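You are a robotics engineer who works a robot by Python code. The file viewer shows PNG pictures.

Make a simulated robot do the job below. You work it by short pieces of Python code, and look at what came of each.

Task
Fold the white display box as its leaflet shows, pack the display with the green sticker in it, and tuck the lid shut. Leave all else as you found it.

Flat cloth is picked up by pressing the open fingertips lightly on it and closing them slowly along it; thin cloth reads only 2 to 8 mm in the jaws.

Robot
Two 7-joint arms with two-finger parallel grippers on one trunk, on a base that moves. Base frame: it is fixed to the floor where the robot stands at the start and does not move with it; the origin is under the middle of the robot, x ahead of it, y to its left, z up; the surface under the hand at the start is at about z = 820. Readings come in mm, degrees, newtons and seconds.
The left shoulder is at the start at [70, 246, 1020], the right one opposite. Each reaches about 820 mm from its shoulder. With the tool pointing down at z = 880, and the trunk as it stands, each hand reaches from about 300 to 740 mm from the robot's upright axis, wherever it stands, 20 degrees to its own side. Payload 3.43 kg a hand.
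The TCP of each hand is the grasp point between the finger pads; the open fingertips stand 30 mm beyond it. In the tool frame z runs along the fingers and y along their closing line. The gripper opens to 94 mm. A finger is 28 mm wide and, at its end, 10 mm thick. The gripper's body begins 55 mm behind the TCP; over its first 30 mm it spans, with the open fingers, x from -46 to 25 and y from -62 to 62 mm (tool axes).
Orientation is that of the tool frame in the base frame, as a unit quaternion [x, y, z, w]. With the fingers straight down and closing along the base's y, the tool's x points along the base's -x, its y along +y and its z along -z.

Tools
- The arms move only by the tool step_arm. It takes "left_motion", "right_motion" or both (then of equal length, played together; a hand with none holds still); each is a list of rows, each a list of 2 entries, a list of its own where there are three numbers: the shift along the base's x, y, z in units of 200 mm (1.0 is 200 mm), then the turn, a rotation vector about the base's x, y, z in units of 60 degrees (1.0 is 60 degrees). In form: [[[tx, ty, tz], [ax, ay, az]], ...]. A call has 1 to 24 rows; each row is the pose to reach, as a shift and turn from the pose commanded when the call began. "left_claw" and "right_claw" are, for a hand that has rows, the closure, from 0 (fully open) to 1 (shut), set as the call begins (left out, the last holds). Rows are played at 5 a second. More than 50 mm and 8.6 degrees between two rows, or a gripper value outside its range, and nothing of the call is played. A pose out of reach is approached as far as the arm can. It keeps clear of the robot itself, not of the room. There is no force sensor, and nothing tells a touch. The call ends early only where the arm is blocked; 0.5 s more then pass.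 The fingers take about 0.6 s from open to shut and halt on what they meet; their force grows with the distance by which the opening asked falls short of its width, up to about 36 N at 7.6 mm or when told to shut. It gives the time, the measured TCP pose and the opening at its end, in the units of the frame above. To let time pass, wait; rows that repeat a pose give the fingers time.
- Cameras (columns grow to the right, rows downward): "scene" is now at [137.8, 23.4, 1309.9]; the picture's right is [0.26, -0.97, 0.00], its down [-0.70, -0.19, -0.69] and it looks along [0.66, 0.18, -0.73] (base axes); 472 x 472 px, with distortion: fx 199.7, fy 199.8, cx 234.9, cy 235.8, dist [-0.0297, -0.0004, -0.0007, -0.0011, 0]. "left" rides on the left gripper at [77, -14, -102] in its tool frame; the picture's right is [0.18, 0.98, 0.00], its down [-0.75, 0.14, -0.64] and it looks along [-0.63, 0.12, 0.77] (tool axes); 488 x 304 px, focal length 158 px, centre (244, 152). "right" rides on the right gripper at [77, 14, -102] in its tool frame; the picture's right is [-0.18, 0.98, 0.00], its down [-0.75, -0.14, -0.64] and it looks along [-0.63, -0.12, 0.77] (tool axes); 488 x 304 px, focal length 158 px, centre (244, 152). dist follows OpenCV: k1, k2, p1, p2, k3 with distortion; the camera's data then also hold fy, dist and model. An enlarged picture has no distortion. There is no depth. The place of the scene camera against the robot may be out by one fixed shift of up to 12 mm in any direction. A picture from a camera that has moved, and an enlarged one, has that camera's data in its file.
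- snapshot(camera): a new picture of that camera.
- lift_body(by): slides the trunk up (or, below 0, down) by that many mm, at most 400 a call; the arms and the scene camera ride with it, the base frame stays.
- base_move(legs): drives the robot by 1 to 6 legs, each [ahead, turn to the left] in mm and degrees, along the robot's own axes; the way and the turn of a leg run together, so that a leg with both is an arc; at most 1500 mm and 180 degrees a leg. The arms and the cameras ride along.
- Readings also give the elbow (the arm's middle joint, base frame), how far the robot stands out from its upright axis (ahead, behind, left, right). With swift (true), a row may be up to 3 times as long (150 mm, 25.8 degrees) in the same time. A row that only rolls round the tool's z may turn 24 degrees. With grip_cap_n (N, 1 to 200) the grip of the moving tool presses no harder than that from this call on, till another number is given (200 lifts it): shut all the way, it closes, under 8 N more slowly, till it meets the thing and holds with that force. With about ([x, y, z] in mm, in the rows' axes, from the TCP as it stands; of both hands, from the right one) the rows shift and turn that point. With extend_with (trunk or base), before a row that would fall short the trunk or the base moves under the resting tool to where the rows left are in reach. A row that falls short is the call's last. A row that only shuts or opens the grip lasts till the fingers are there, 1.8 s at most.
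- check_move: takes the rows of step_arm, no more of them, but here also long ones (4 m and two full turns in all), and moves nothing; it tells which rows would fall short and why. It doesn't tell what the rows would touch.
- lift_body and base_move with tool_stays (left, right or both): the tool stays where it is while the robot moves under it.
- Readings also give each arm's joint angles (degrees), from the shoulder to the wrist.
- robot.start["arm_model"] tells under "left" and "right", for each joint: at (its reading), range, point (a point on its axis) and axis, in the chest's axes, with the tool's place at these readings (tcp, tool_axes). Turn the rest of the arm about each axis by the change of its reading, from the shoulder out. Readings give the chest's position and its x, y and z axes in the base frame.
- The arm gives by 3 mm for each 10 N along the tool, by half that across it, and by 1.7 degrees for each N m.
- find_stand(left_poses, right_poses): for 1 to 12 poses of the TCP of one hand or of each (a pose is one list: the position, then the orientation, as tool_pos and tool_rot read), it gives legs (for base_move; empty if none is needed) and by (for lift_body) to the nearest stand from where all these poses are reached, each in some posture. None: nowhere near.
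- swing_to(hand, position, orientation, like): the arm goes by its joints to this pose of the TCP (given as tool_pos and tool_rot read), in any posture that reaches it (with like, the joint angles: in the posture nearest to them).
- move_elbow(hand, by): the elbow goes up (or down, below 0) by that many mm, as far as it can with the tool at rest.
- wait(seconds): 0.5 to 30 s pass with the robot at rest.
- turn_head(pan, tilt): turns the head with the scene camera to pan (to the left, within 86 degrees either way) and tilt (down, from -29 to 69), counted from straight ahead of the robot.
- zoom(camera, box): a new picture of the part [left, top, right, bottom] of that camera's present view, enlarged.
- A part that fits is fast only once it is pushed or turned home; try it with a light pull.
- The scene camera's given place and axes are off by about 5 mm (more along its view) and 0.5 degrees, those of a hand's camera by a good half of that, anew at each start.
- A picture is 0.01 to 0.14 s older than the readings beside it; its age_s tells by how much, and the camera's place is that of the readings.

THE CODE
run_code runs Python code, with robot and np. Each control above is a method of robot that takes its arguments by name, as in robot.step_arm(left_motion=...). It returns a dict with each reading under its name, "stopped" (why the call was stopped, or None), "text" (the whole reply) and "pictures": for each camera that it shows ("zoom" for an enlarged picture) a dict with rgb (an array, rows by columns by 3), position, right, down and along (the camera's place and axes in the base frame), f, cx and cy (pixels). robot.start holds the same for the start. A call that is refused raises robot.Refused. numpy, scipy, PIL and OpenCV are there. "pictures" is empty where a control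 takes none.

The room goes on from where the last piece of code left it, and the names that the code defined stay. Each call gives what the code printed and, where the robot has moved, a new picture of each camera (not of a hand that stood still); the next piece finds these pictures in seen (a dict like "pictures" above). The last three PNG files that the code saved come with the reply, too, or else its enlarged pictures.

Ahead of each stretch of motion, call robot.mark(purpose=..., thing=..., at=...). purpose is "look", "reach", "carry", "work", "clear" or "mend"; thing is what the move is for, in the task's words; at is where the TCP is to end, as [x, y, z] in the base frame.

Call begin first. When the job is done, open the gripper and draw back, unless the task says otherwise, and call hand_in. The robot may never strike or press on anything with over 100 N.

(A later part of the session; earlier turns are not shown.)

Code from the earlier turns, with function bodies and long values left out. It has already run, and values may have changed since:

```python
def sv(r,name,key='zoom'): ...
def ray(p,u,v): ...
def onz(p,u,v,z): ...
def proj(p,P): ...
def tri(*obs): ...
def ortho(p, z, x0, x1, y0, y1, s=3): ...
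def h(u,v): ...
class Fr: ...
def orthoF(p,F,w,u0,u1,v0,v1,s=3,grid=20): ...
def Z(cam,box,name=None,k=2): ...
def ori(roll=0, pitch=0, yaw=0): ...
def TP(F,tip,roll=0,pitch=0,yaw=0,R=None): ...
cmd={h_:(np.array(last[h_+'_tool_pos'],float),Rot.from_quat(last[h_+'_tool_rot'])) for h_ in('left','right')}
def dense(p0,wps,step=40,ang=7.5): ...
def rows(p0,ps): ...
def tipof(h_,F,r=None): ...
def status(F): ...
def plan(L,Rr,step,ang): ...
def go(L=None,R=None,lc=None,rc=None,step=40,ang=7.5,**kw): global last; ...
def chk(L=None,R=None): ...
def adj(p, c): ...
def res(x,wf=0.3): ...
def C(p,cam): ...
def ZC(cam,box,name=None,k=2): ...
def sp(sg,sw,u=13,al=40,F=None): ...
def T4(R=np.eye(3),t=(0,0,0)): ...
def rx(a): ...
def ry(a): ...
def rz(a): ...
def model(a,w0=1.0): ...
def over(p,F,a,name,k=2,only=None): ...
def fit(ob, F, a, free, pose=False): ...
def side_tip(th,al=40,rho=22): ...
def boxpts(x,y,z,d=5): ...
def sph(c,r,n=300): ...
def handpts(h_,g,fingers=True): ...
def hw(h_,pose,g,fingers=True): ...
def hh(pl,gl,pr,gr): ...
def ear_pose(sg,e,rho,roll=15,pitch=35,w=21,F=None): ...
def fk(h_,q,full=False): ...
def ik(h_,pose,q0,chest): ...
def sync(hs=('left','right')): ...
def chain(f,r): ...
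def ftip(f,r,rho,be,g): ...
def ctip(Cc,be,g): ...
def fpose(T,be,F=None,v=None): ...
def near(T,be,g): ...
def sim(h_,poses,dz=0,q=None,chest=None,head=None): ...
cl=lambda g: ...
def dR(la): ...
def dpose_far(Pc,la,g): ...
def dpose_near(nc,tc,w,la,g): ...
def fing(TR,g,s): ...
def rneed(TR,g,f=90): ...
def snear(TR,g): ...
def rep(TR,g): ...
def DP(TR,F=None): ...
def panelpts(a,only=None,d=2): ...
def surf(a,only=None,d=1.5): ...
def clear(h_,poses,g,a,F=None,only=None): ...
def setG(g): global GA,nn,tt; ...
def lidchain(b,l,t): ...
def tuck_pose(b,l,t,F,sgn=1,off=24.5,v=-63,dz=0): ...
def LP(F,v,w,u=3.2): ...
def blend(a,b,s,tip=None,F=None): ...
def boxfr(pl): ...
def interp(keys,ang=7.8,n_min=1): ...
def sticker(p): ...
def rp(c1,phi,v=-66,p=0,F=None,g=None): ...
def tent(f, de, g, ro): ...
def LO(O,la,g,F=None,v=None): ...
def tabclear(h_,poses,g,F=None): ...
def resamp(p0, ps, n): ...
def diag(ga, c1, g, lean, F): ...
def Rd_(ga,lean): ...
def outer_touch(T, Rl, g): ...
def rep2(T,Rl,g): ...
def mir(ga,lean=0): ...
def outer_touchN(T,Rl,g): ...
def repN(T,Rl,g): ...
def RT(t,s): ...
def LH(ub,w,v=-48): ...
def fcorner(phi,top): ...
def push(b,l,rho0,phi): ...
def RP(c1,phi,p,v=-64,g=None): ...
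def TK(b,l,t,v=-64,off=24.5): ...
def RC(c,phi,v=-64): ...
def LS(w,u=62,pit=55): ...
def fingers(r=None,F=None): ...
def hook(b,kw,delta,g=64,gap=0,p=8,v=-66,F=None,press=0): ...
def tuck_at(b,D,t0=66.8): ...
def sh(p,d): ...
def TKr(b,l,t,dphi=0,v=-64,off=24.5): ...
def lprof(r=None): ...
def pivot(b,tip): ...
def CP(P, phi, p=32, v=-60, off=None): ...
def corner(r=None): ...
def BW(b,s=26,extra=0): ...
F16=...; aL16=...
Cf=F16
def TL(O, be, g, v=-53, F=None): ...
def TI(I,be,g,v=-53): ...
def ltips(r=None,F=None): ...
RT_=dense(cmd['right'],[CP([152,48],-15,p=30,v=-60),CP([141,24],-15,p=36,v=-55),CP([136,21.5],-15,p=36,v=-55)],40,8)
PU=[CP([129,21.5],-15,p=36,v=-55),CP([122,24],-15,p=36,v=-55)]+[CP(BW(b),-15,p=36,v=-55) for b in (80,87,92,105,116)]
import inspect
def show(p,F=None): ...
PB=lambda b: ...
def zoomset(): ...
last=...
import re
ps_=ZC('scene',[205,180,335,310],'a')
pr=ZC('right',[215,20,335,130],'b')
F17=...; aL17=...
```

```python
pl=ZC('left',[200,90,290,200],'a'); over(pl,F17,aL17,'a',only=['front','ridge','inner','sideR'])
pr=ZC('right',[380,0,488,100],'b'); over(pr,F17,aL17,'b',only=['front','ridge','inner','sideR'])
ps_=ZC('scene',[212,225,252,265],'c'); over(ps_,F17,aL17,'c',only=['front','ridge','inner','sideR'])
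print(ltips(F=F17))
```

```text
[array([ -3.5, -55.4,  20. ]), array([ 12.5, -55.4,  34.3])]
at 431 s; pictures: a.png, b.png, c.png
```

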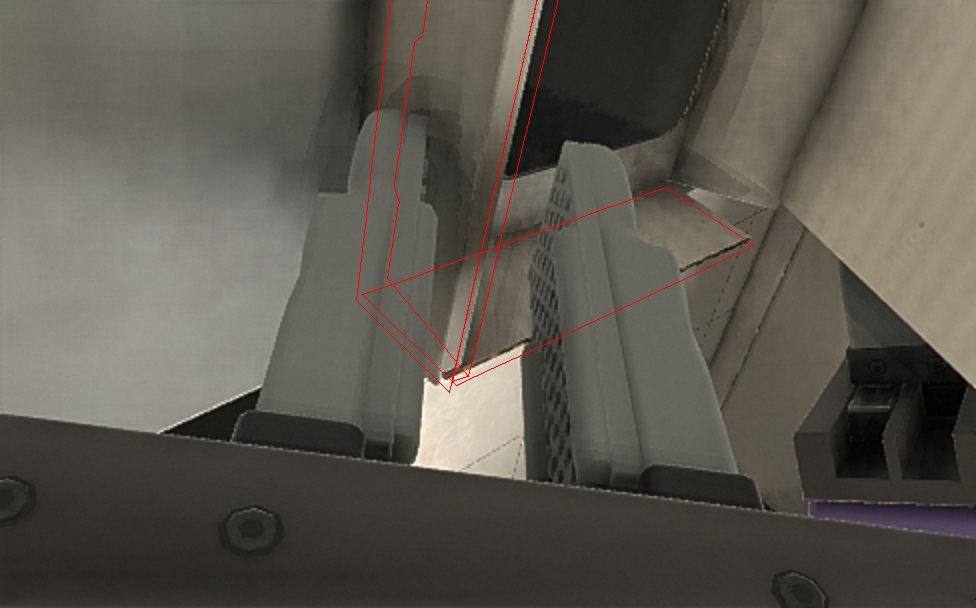

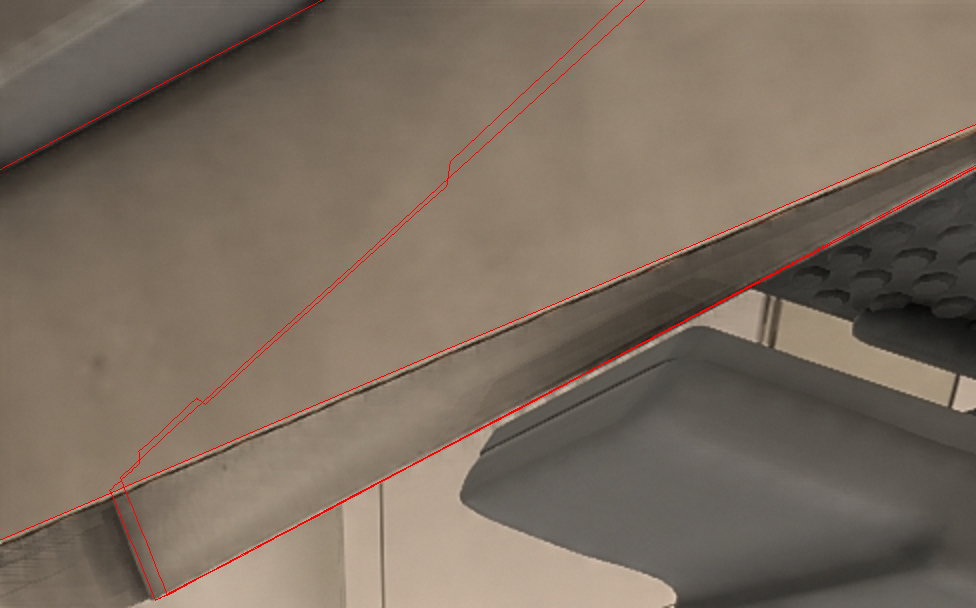

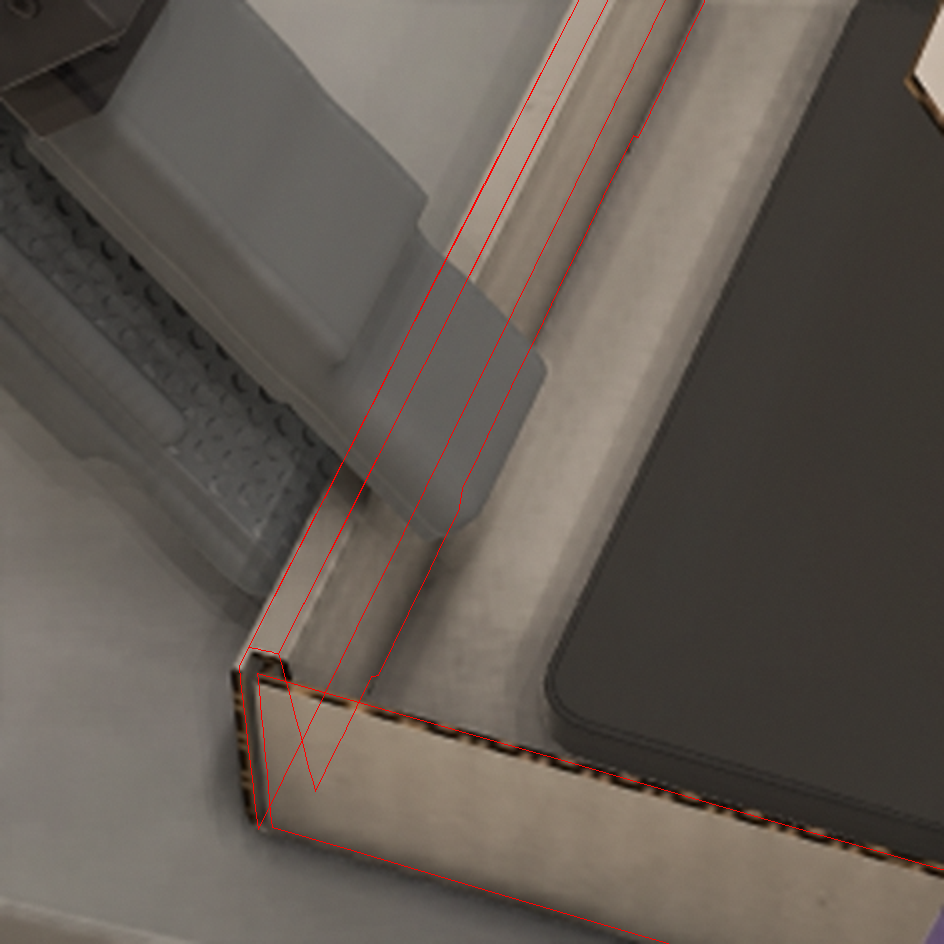

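```python
Cf=Fr(F17.w([-0.4,-0.8,0]),F17.th)
def PIN(th,g,s=6.3):
    t=np.radians(th); c=np.array([np.cos(t),np.sin(t)]); d=np.array([np.sin(t),-np.cos(t)])
    return TL(np.array([-0.86,33.6])-0.75*c+s*d,th,g)
LU0=PIN(-24,9.8)
LUd=dense(cmd['left'],[LU0],40,8.3); print(len(LUd))
LU1=[PIN(-19,8.4),PIN(-14,7.4),PIN(-9,6.4),PIN(-4,5.6)]
print('roll',clear('left',LUd,22,aL17,Cf,only=['front','ridge','inner','side']))
print('lid',clear('left',LUd+LU1,22,aL17,Cf,only=['lid','tuck']))
print('hh',[hh(p,22,cmd['right'],0) for p in LUd+LU1])
for b,l in((53,48),(50,45),(48,42),(46,40),(44,36)): print(b,l,clear('left',[LU0],22,{**aL17,'b':b,'l':l},Cf,only=['lid','tuck']))
chk(L=LUd+LU1)
sim('left',LUd[::2]+[LU0]);
```

```text
8
roll [2.0, 4.0, 5.0, 6.0, 7.0, 6.0, 6.0, 6.0]
lid [70.0, 57.0, 45.0, 32.0, 17.0, 0.0, 0.0, 0.0, 0.0, 0.0, 2.0, 9.0]
hh [np.float64(93.0), np.float64(89.0), np.float64(75.0), np.float64(62.0), np.float64(50.0), np.float64(39.0), np.float64(27.0), np.float64(18.0), np.float64(24.0), np.float64(31.0), np.float64(39.0), np.float64(46.0)]
53 48 [0.0]
50 45 [1.0]
48 42 [10.0]
46 40 [20.0]
44 36 [33.0]
every row is in reach
[  84.   55.   98.   98.  -40.  -88. -120.] 0.0 elb [258. 468. -14.] wr [525. 265.   7.]
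[  92.   49.   92.   99.  -46.  -97. -106.] 0.0 elb [282. 445.  10.] wr [520. 209.  31.]
[ 100.   40.   84.   97.  -47. -108.  -94.] 0.0 elb [306. 412.  38.] wr [515. 149.  40.]
[ 106.   30.   76.   94.  -45. -119.  -83.] 0.0 elb [326. 367.  67.] wr [510.  88.  34.]
[ 109.   24.   71.   92.  -43. -124.  -79.] 0.0 elb [333. 341.  80.] wr [507.  59.  25.]
at 431 s; pictures: scene
```

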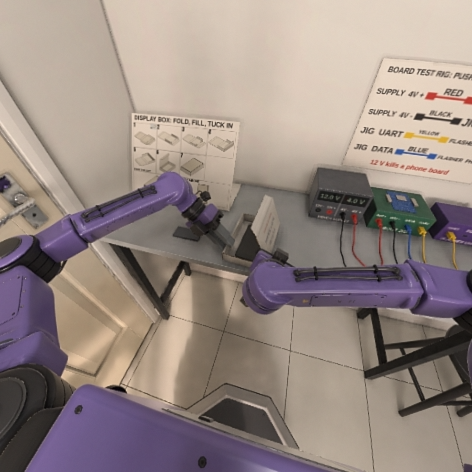

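```python
LU0=PIN(-23,9.5)
robot.mark(purpose='mend',thing='white display box',at=LU0[0].round().tolist())
go(L=[LU0],ang=8.3)
status(Cf); print(ltips())
pl=ZC('left',[200,90,290,200],'a'); over(pl,Cf,aL17,'a',only=['front','ridge','inner','sideR'])
pr=ZC('right',[380,0,488,100],'b')
ps_=ZC('scene',[212,225,252,265],'c'); over(ps_,Cf,aL17,'c',only=['front','ridge','inner','sideR'])
```

```text
left tip [ -0.1 -54.3  25.3] err [-1.1 -1.3 -0.7] [-0.  0.  0.] w 21.5 q [108.3, 26.2, 72.7, 93.2, -42.3, -124.6, -78.1]
right tip [147.5 -50.2  29.4] err [-0.1 -2.3  1.3] [-0.1  0.2 -0.1] w 0.0 q [94.1, 19.0, 80.1, 118.8, -2.2, 117.5, -98.3]
t 433.3 chest [18.0, 10.3, 1019.0] stopped None
[array([-10. , -54.3,  29.5]), array([  9.8, -54.3,  21.1])]
at 433 s; pictures: scene, left, a.png, b.png, c.png
```

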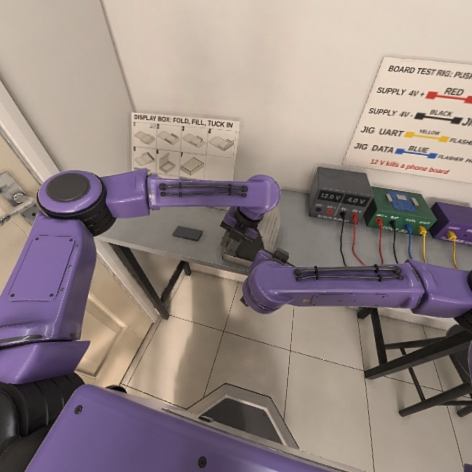

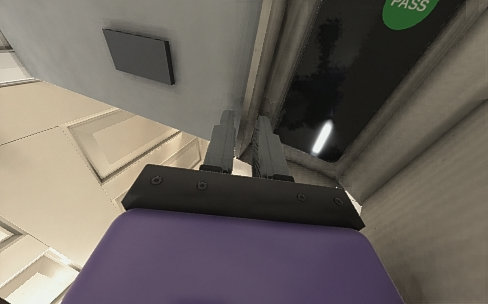

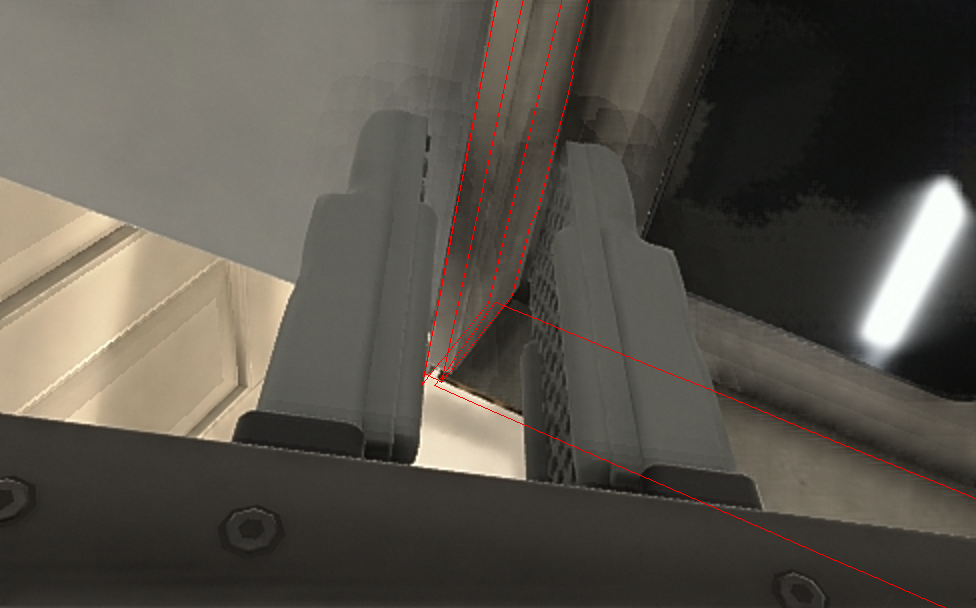

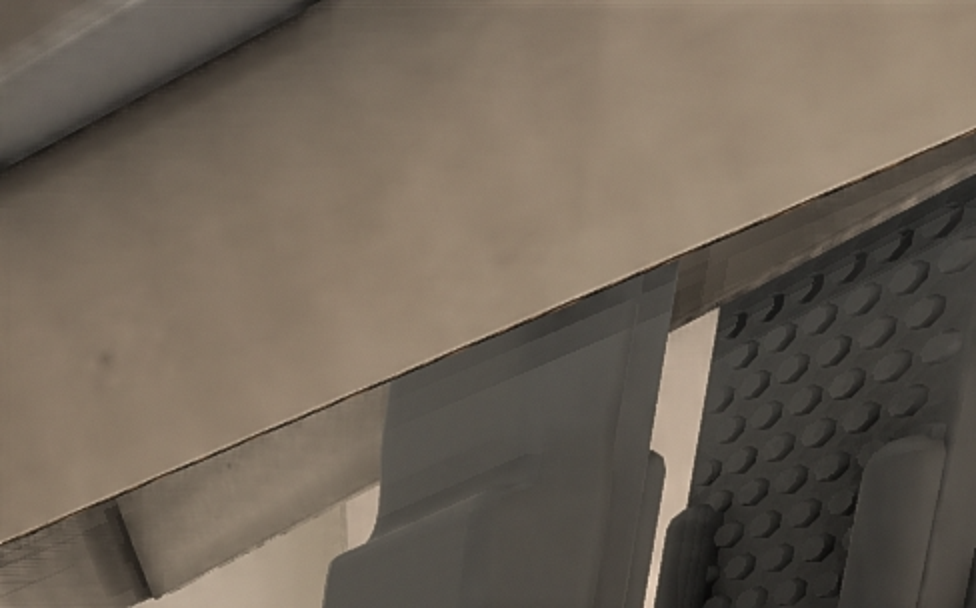

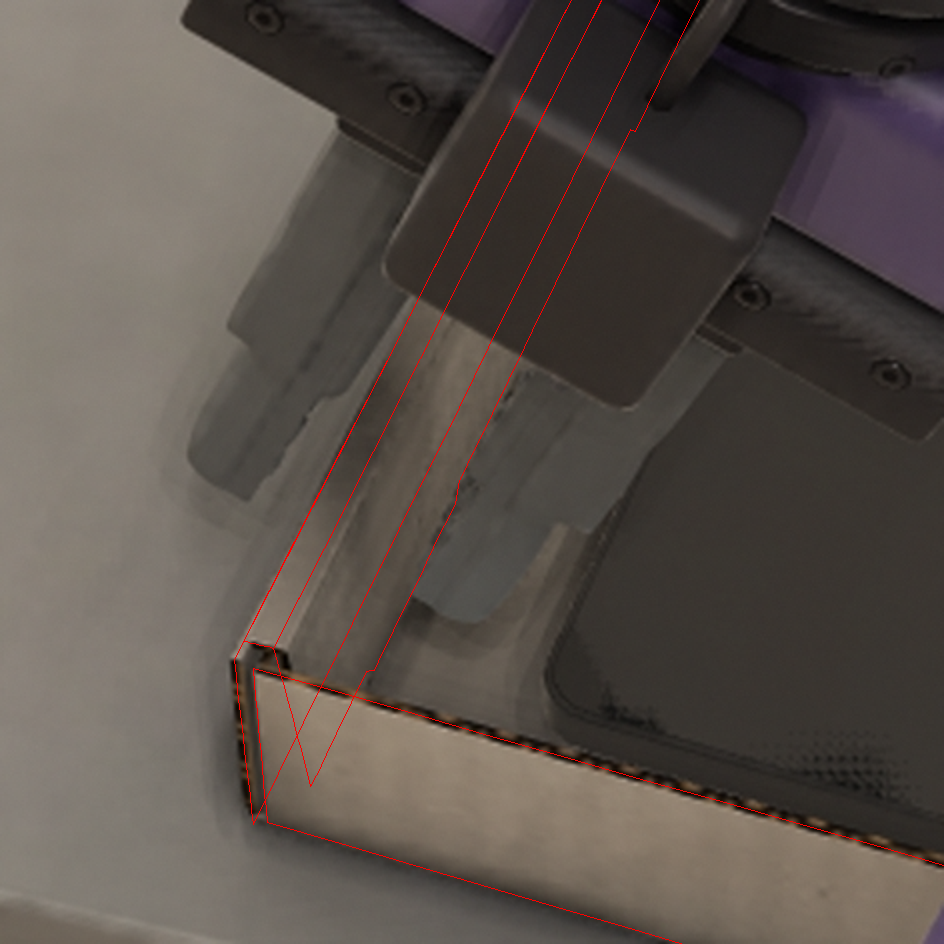

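```python
LU1=[PIN(-18,8.3),PIN(-13,7.3),PIN(-8,6.3),PIN(-3,5.6)]
robot.mark(purpose='mend',thing='white display box',at=LU1[-1][0].round().tolist())
go(L=[LU0],lc=1.0,grip_cap_n=20)
print('g',last['left_gripper_width'])
ZC('scene',[217,245,235,263],'a')
go(L=LU1)
status(Cf); print(ltips())
ZC('scene',[217,245,235,263],'b');ZC('left',[215,60,285,170],'c')
```

```text
g 7.9
left tip [  1.6 -55.2  25.6] err [ 0.2 -2.3 -1.3] [ 0.1  0.2 -0.1] w 5.6 q [102.0, 39.1, 83.2, 97.6, -45.8, -112.5, -90.3]
right tip [147.6 -50.4  29.4] err [ 0.1 -2.5  1.3] [-0.1  0.2 -0.1] w 0.0 q [94.3, 19.0, 80.3, 118.8, -2.0, 117.5, -98.4]
t 436.0 chest [17.1, 10.3, 1018.3] stopped None
[array([ -1.2, -55.2,  25.8]), array([  4.4, -55.2,  25.5])]
at 436 s; pictures: scene, left, a.png, b.png, c.png
```

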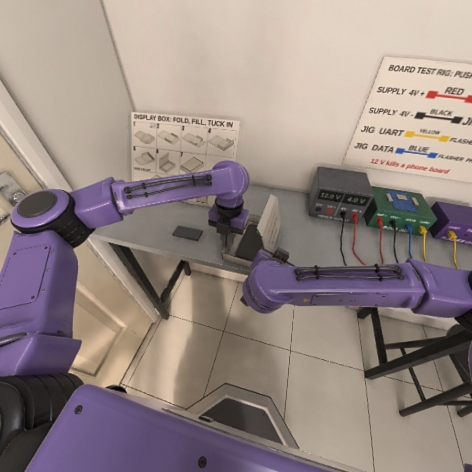

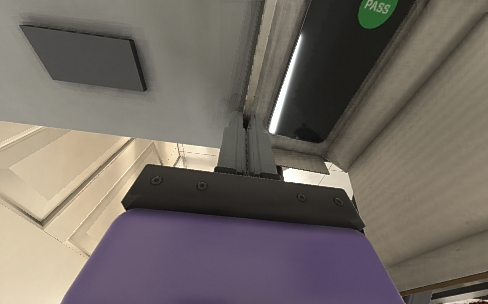

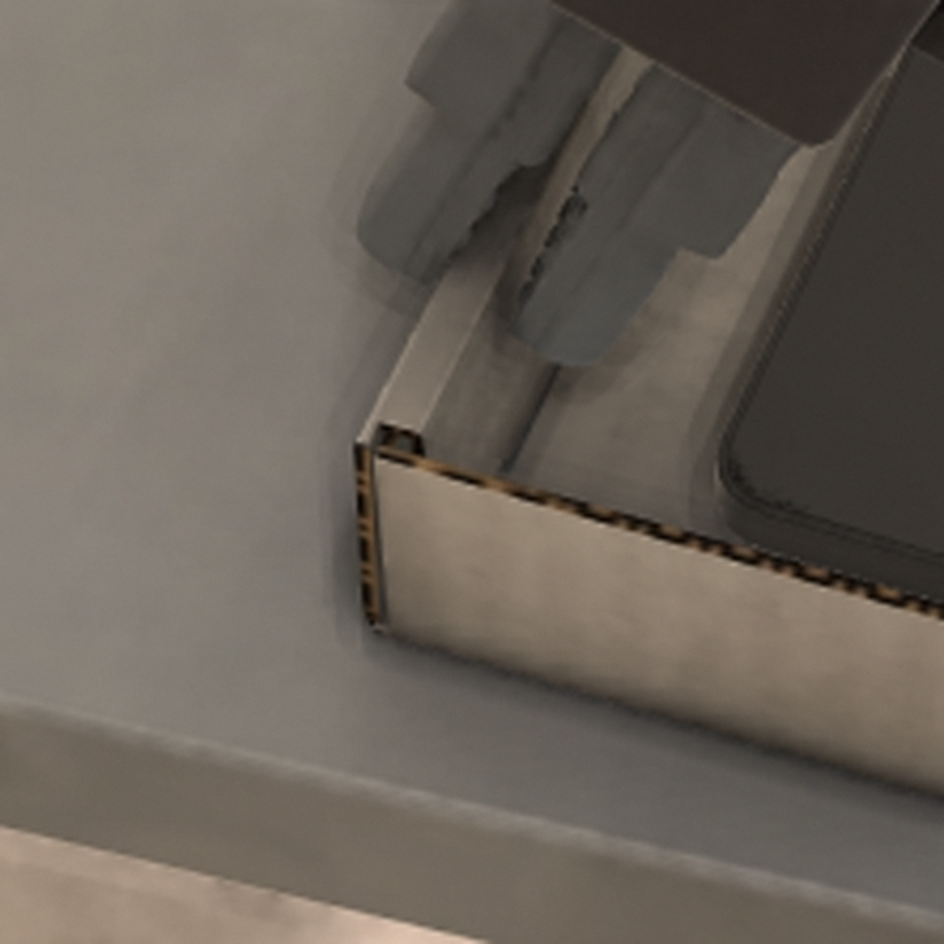

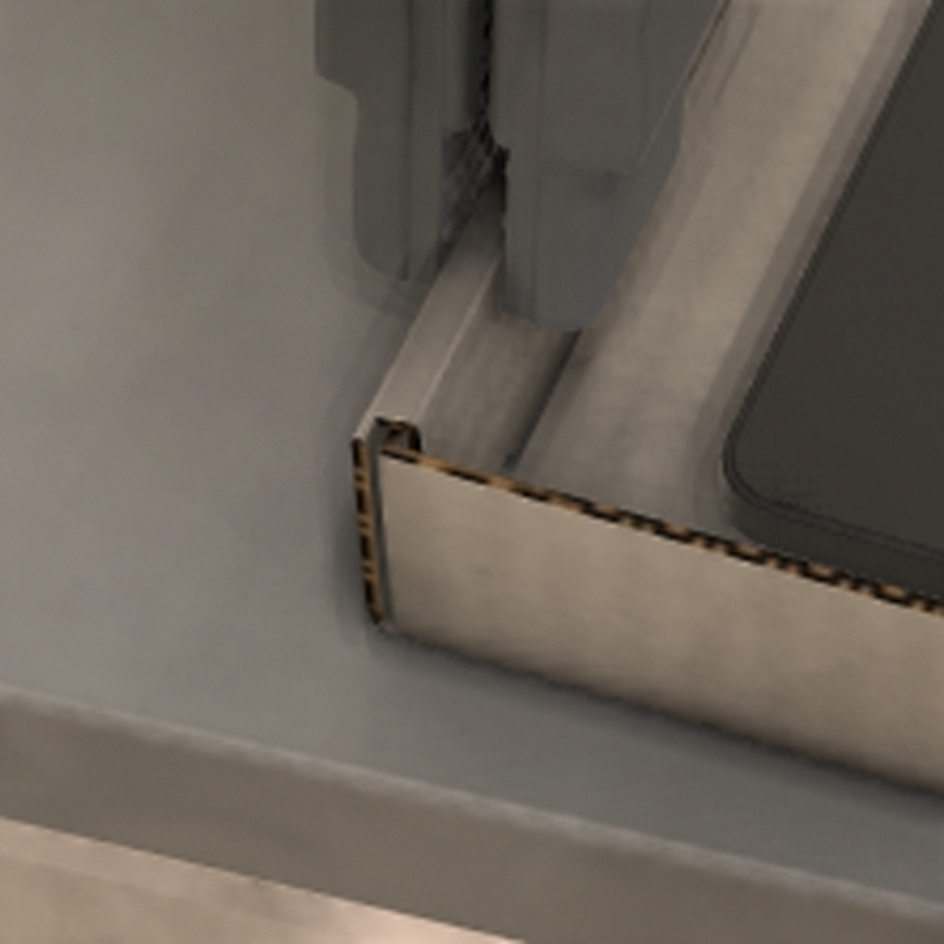

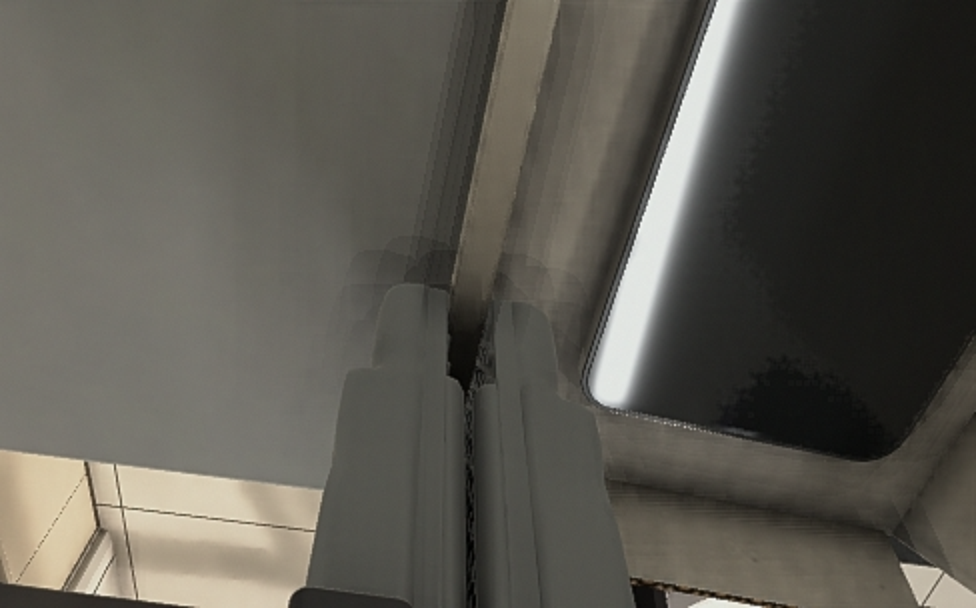

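```python
pr=ZC('right',[380,0,488,100],'a'); over(pr,Cf,aL17,'a',only=['front','ridge','inner','sideR'])
ps_=ZC('scene',[220,250,230,260],'b')
pr2=ZC('right',[215,20,335,130],'c'); over(pr2,Cf,aL17,'c',only=['back','sideR'])
```

```text
at 436 s; pictures: a.png, b.png, c.png
```

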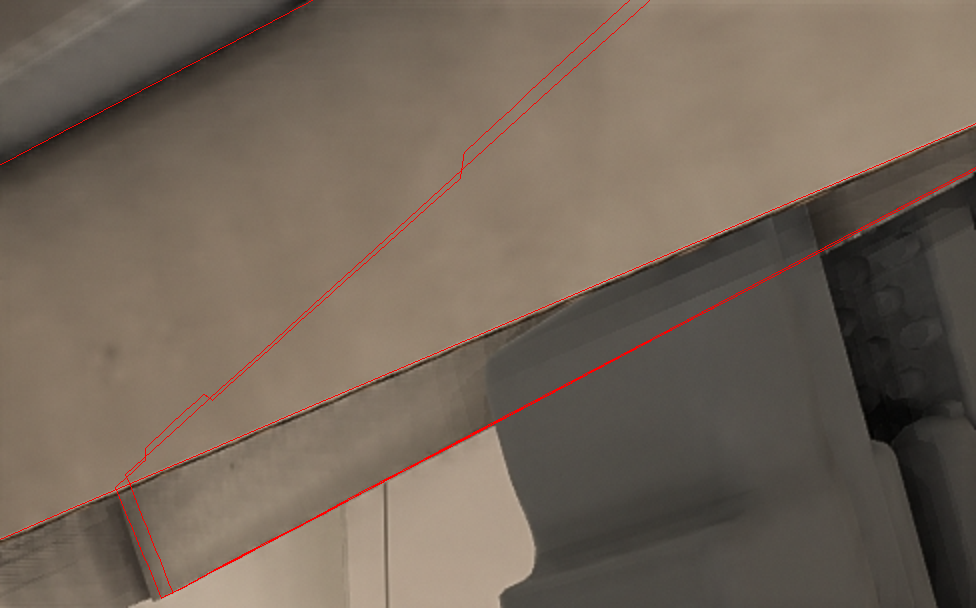

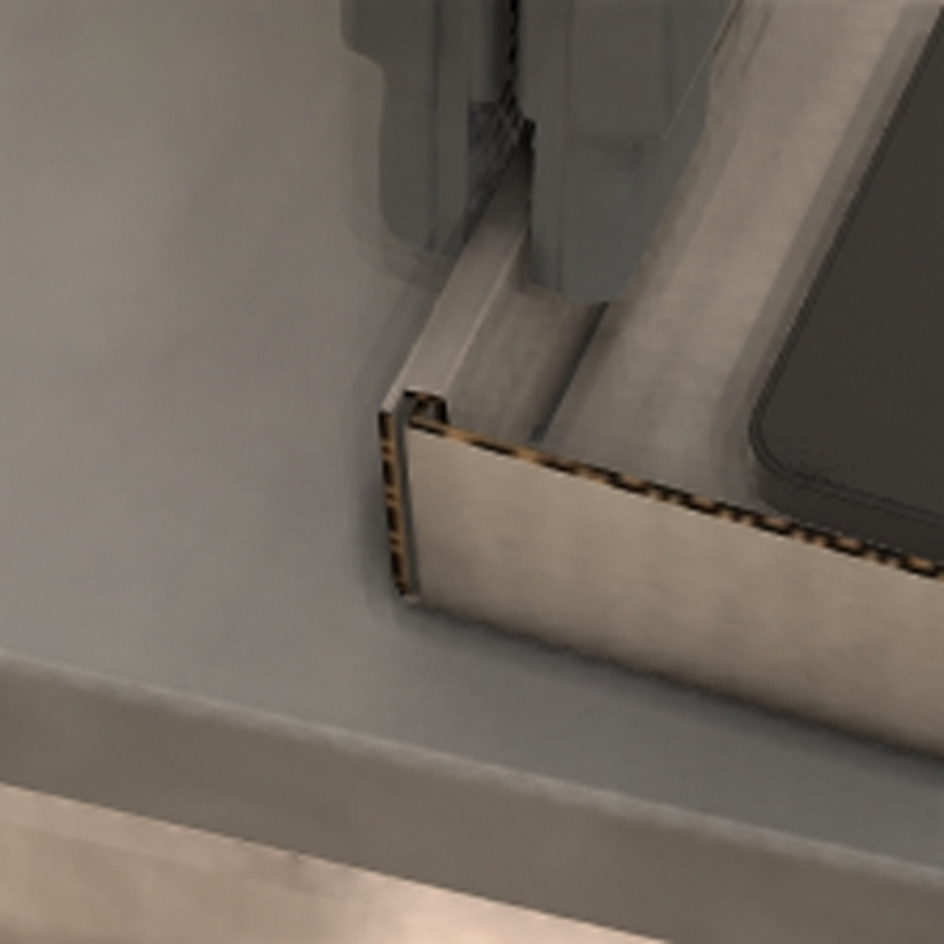

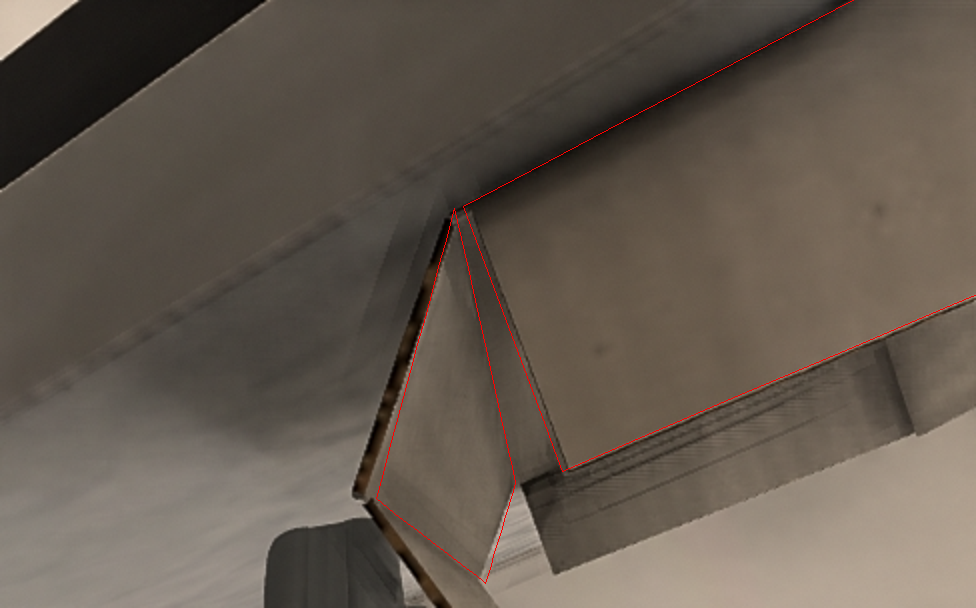

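```python
def PIN2(th,g=5.4):
    t=np.radians(th); return TL(np.array([-1.4,27.3]),th,g)
robot.mark(purpose='mend',thing='white display box',at=PIN2(7)[0].round().tolist())
go(L=[PIN(-3,5.6),PIN2(2),PIN2(7,5.8)],lc=1.0,grip_cap_n=200)
status(Cf); print(ltips())
pr=ZC('right',[380,0,488,100],'a'); over(pr,Cf,aL17,'a',only=['front','ridge','inner','sideR'])
ps_=ZC('scene',[220,250,230,260],'b')
pr2=ZC('right',[215,20,335,130],'c'); over(pr2,Cf,aL17,'c',only=['back','sideR'])
```

```text
left tip [  0.5 -55.   27.7] err [-1.3 -2.1  0.4] [ 0.2  0.4 -0.2] w 5.2 q [97.2, 44.8, 88.8, 98.9, -46.1, -106.8, -96.9]
right tip [148.  -50.5  29. ] err [ 0.5 -2.6  0.8] [-0.   0.3 -0.1] w 0.0 q [94.3, 19.0, 80.3, 118.9, -2.0, 117.5, -98.4]
t 437.2 chest [17.2, 10.3, 1018.6] stopped None
[array([ -2. , -55. ,  27.4]), array([  3.1, -55.1,  28. ])]
at 437 s; pictures: scene, left, a.png, b.png, c.png
```

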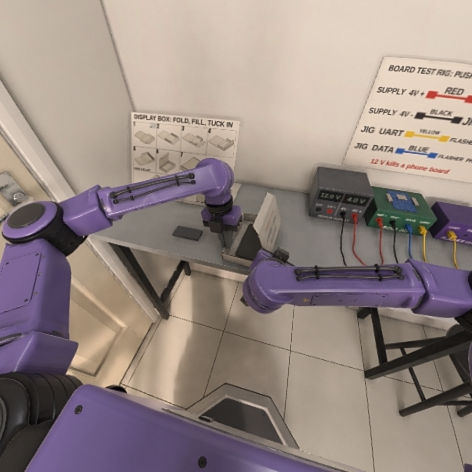

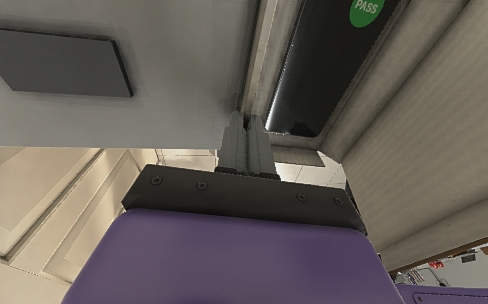

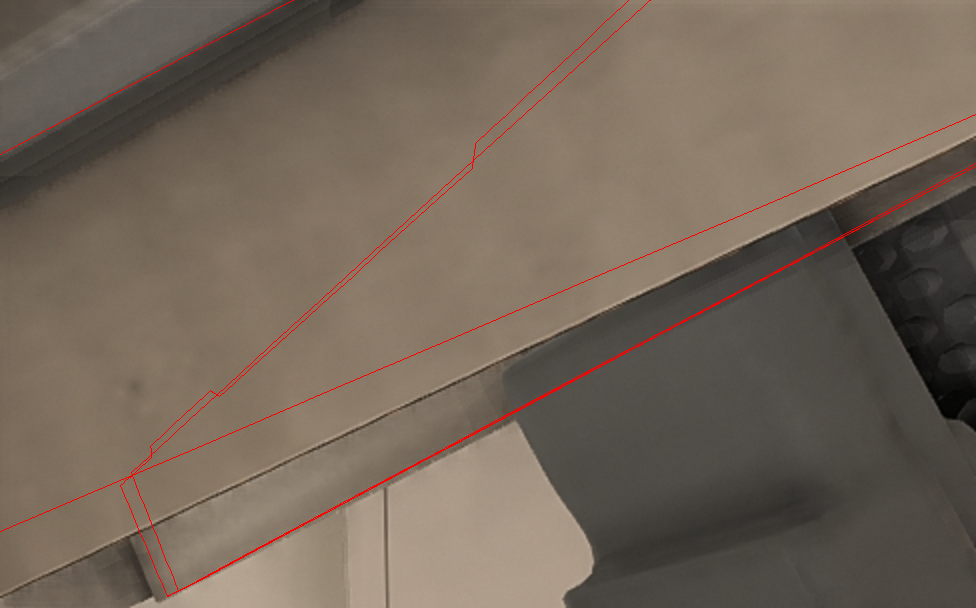

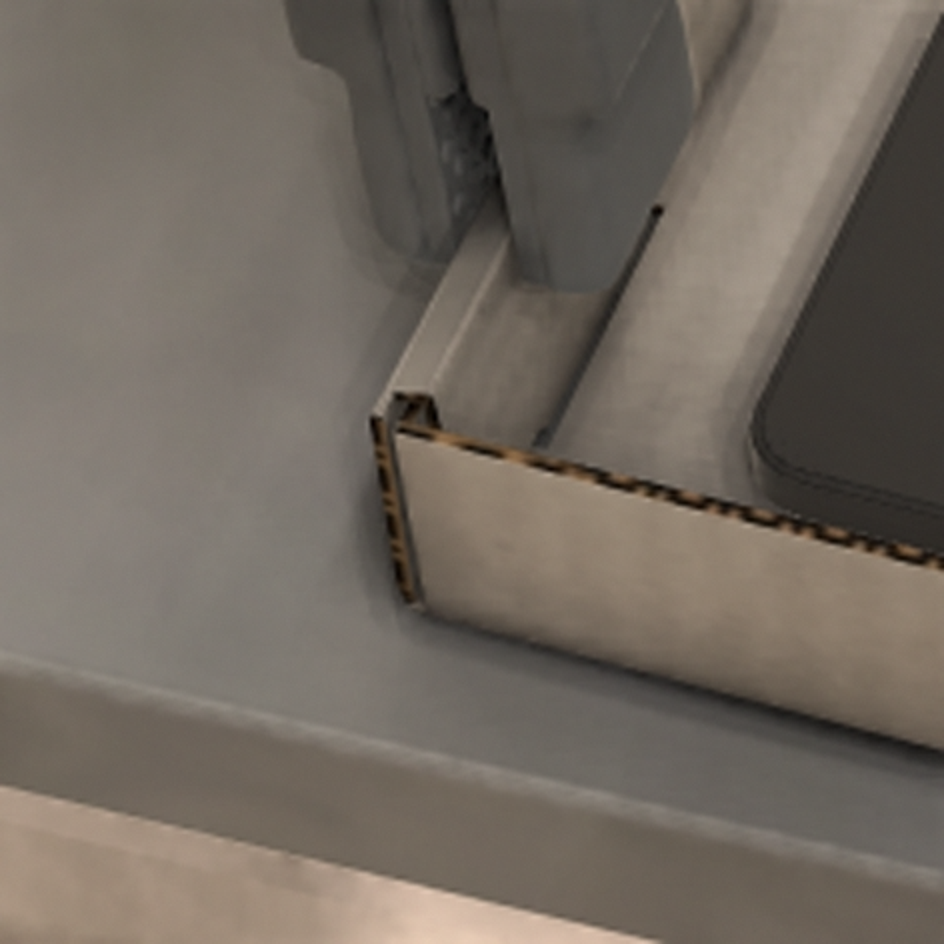

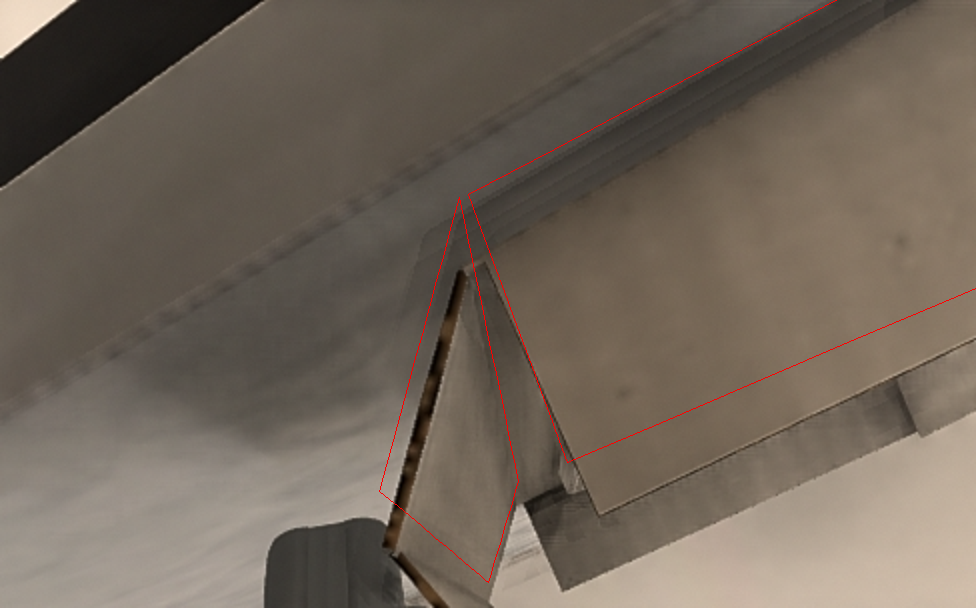

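```python
ZC('scene',[222,244,234,256],'a');ZC('left',[235,20,295,130],'b');ZC('scene',[232,210,252,235],'c')
```

```text
at 437 s; pictures: a.png, b.png, c.png
```

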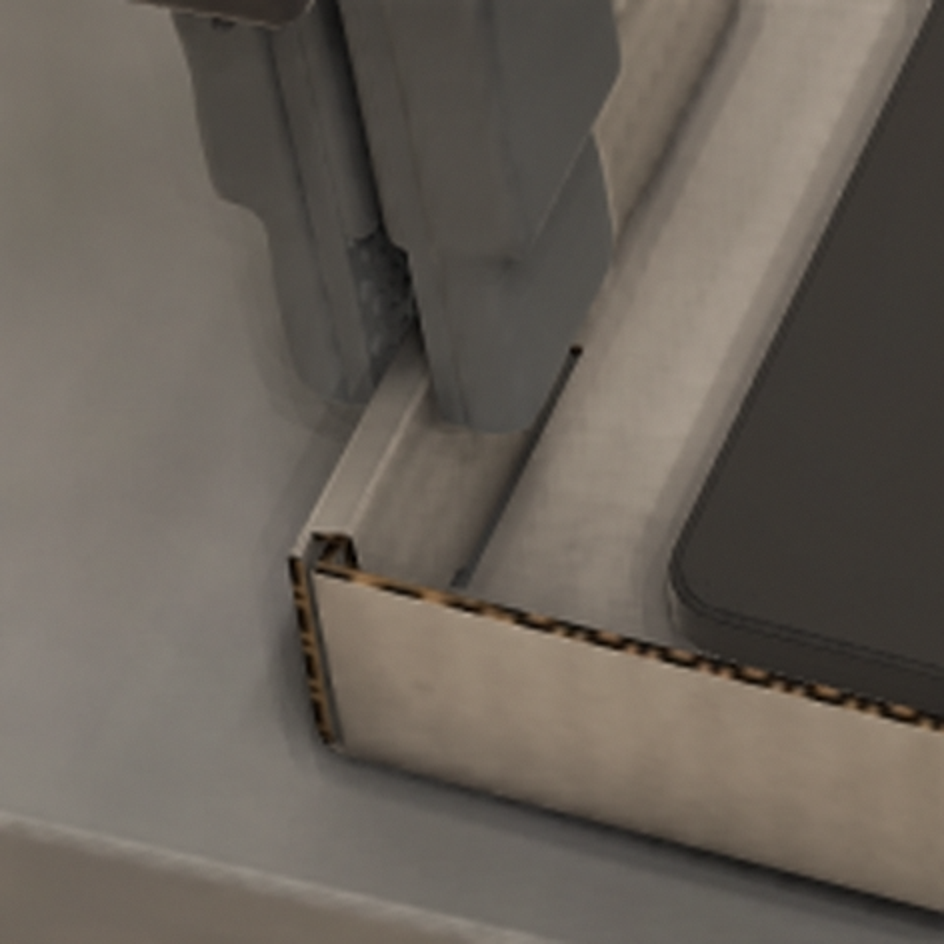

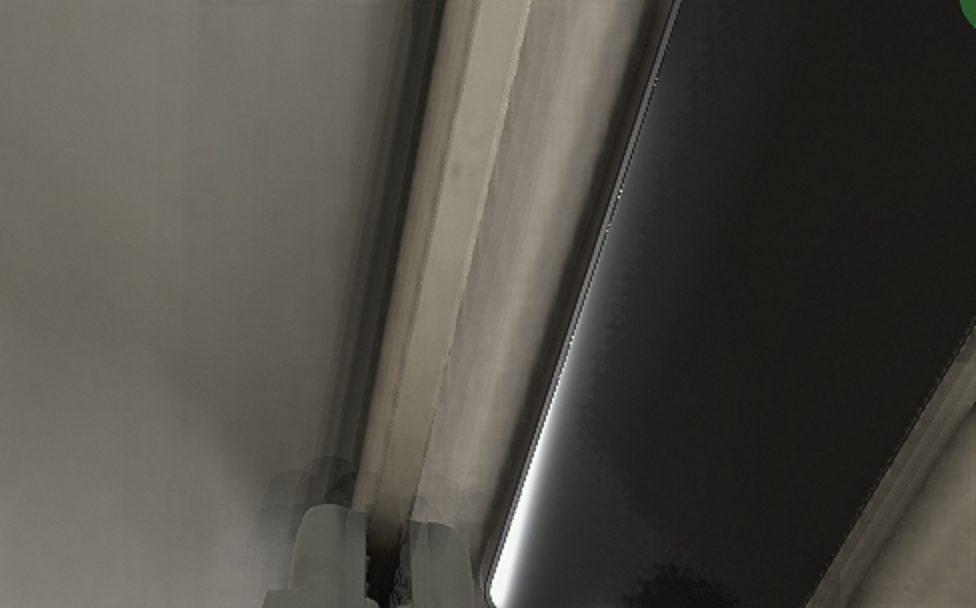

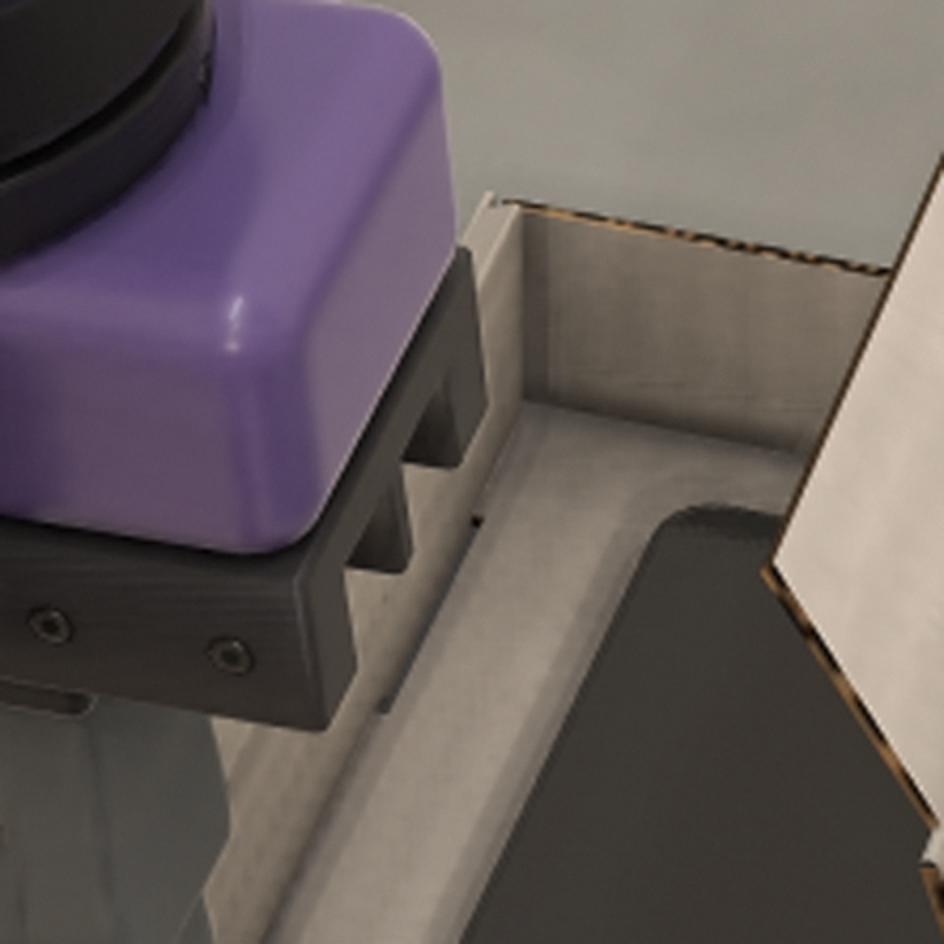

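```python
LV=TP(Cf,[1.8,-53,27.3],0,3,-90)
robot.mark(purpose='mend',thing='white display box',at=LV[0].round().tolist())
go(L=[PIN2(7,5.8),LV],lc=cl(26))
status(Cf); print(ltips())
ZC('scene',[205,180,335,310],'a');ZC('scene',[215,240,239,264],'b');ZC('left',[200,40,320,170],'c')
```

```text
left tip [  1.4 -55.4  26.7] err [-0.4 -2.3 -0.6] [-0.  -0.1 -0.1] w 26.3 q [98.9, 42.9, 87.0, 98.4, -46.1, -109.0, -94.4]
right tip [147.8 -50.6  28.9] err [ 0.3 -2.8  0.7] [-0.   0.3 -0.1] w 0.0 q [94.3, 19.0, 80.2, 118.8, -2.0, 117.5, -98.4]
t 438.4 chest [17.1, 10.4, 1018.6] stopped None
[array([-11.7, -55.3,  26. ]), array([ 14.6, -55.4,  27.5])]
at 438 s; pictures: scene, left, a.png, b.png, c.png
```

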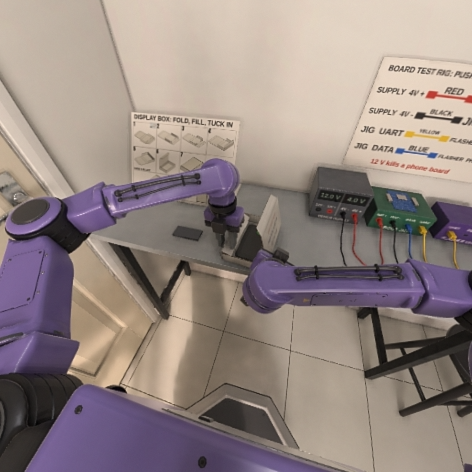

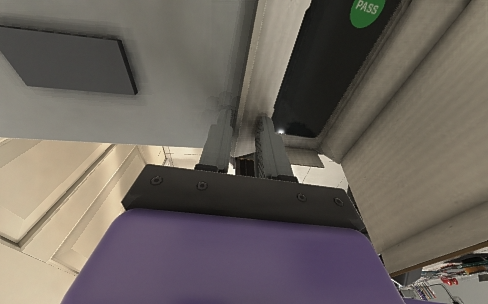

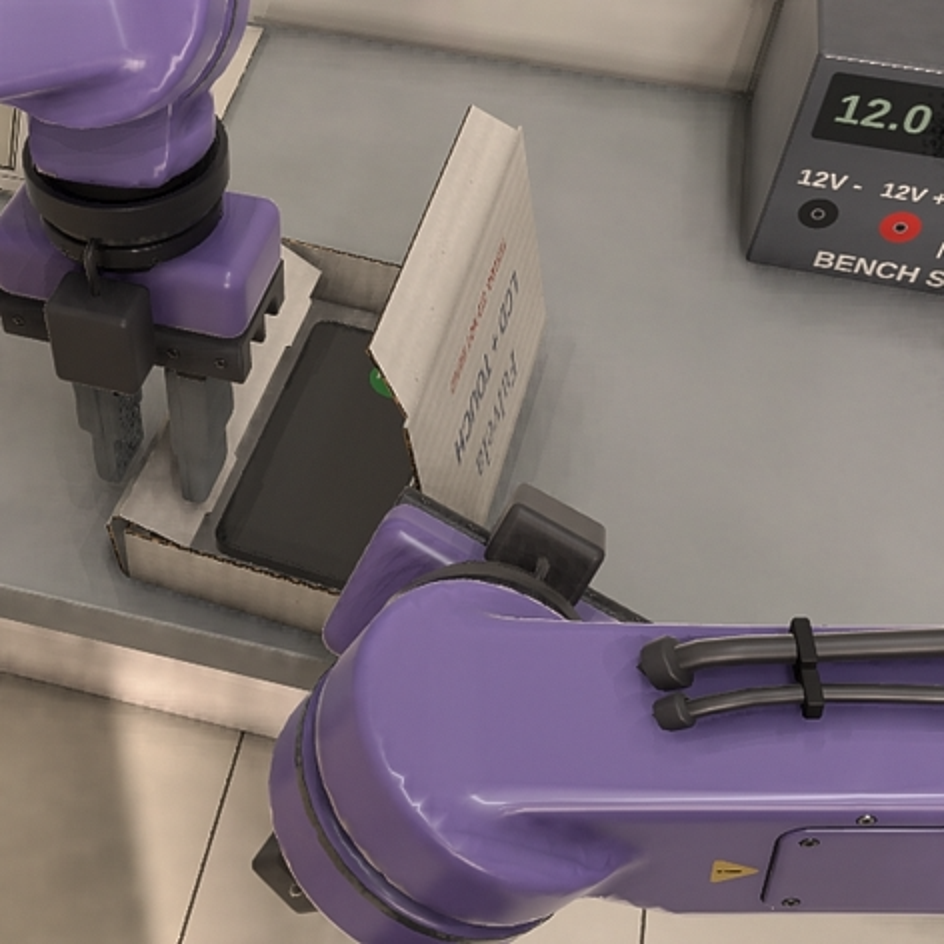

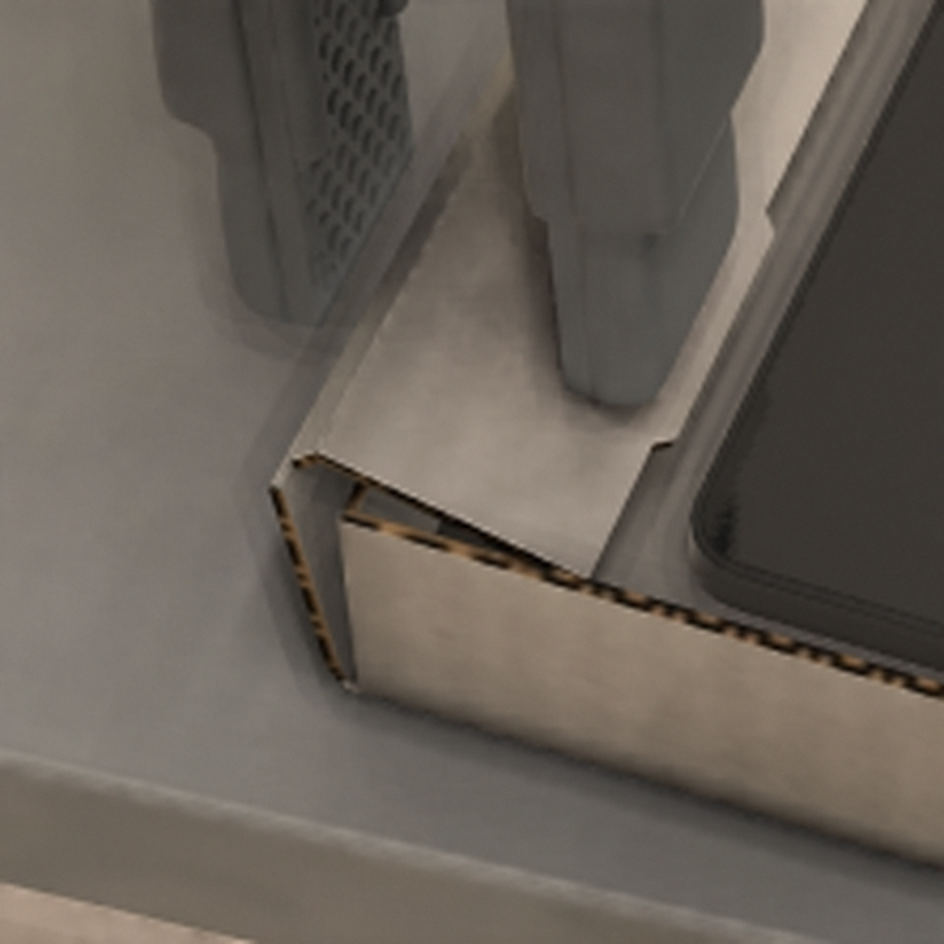

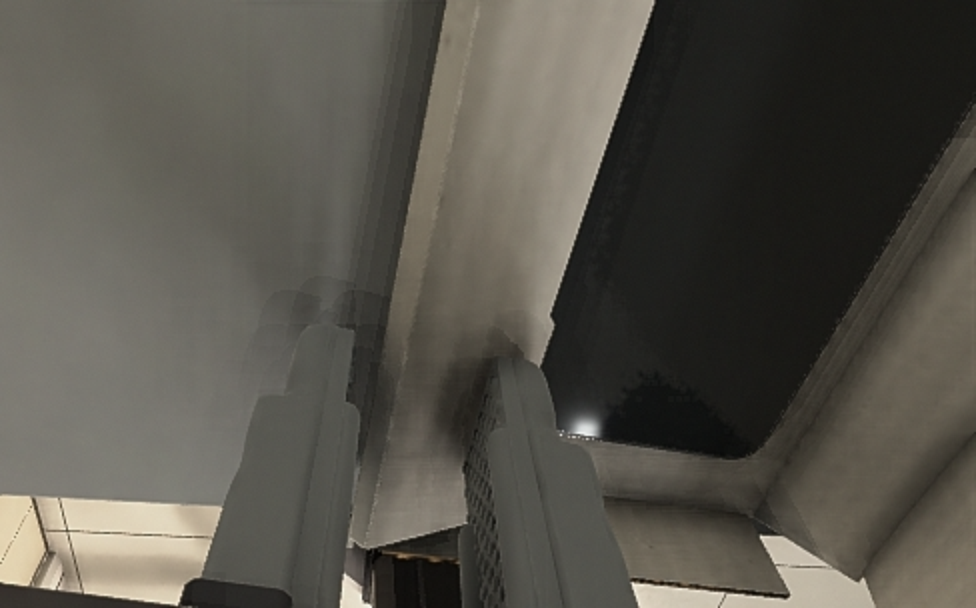

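```python
def LF(up,w,be=-2,g=94,v=-53): return TI([up,w],be,g,v)
robot.mark(purpose='mend',thing='white display box',at=LF(24,44)[0].round().tolist())
go(L=[LF(41,36,1),LF(30,44,-1),LF(24,44)],lc=0.0)
status(Cf); print(ltips())
ps_=ZC('scene',[205,180,335,310],'a');ps2=ZC('scene',[212,232,248,268],'b');pl=ZC('left',[200,0,400,180],'c')
```

```text
left tip [-22.7 -55.5  45.5] err [-0.3 -2.4  0.2] [-0.2 -0.  -0.1] w 94.0 q [103.3, 43.0, 84.3, 97.9, -43.1, -114.8, -92.4]
right tip [147.8 -50.4  28.9] err [ 0.3 -2.6  0.7] [-0.   0.3 -0.1] w 0.0 q [94.3, 19.0, 80.3, 118.8, -2.0, 117.5, -98.4]
t 439.6 chest [17.3, 10.4, 1018.6] stopped None
[array([-69.7, -55.3,  47.1]), array([ 24.3, -55.6,  43.9])]
at 440 s; pictures: scene, left, a.png, b.png, c.png
```

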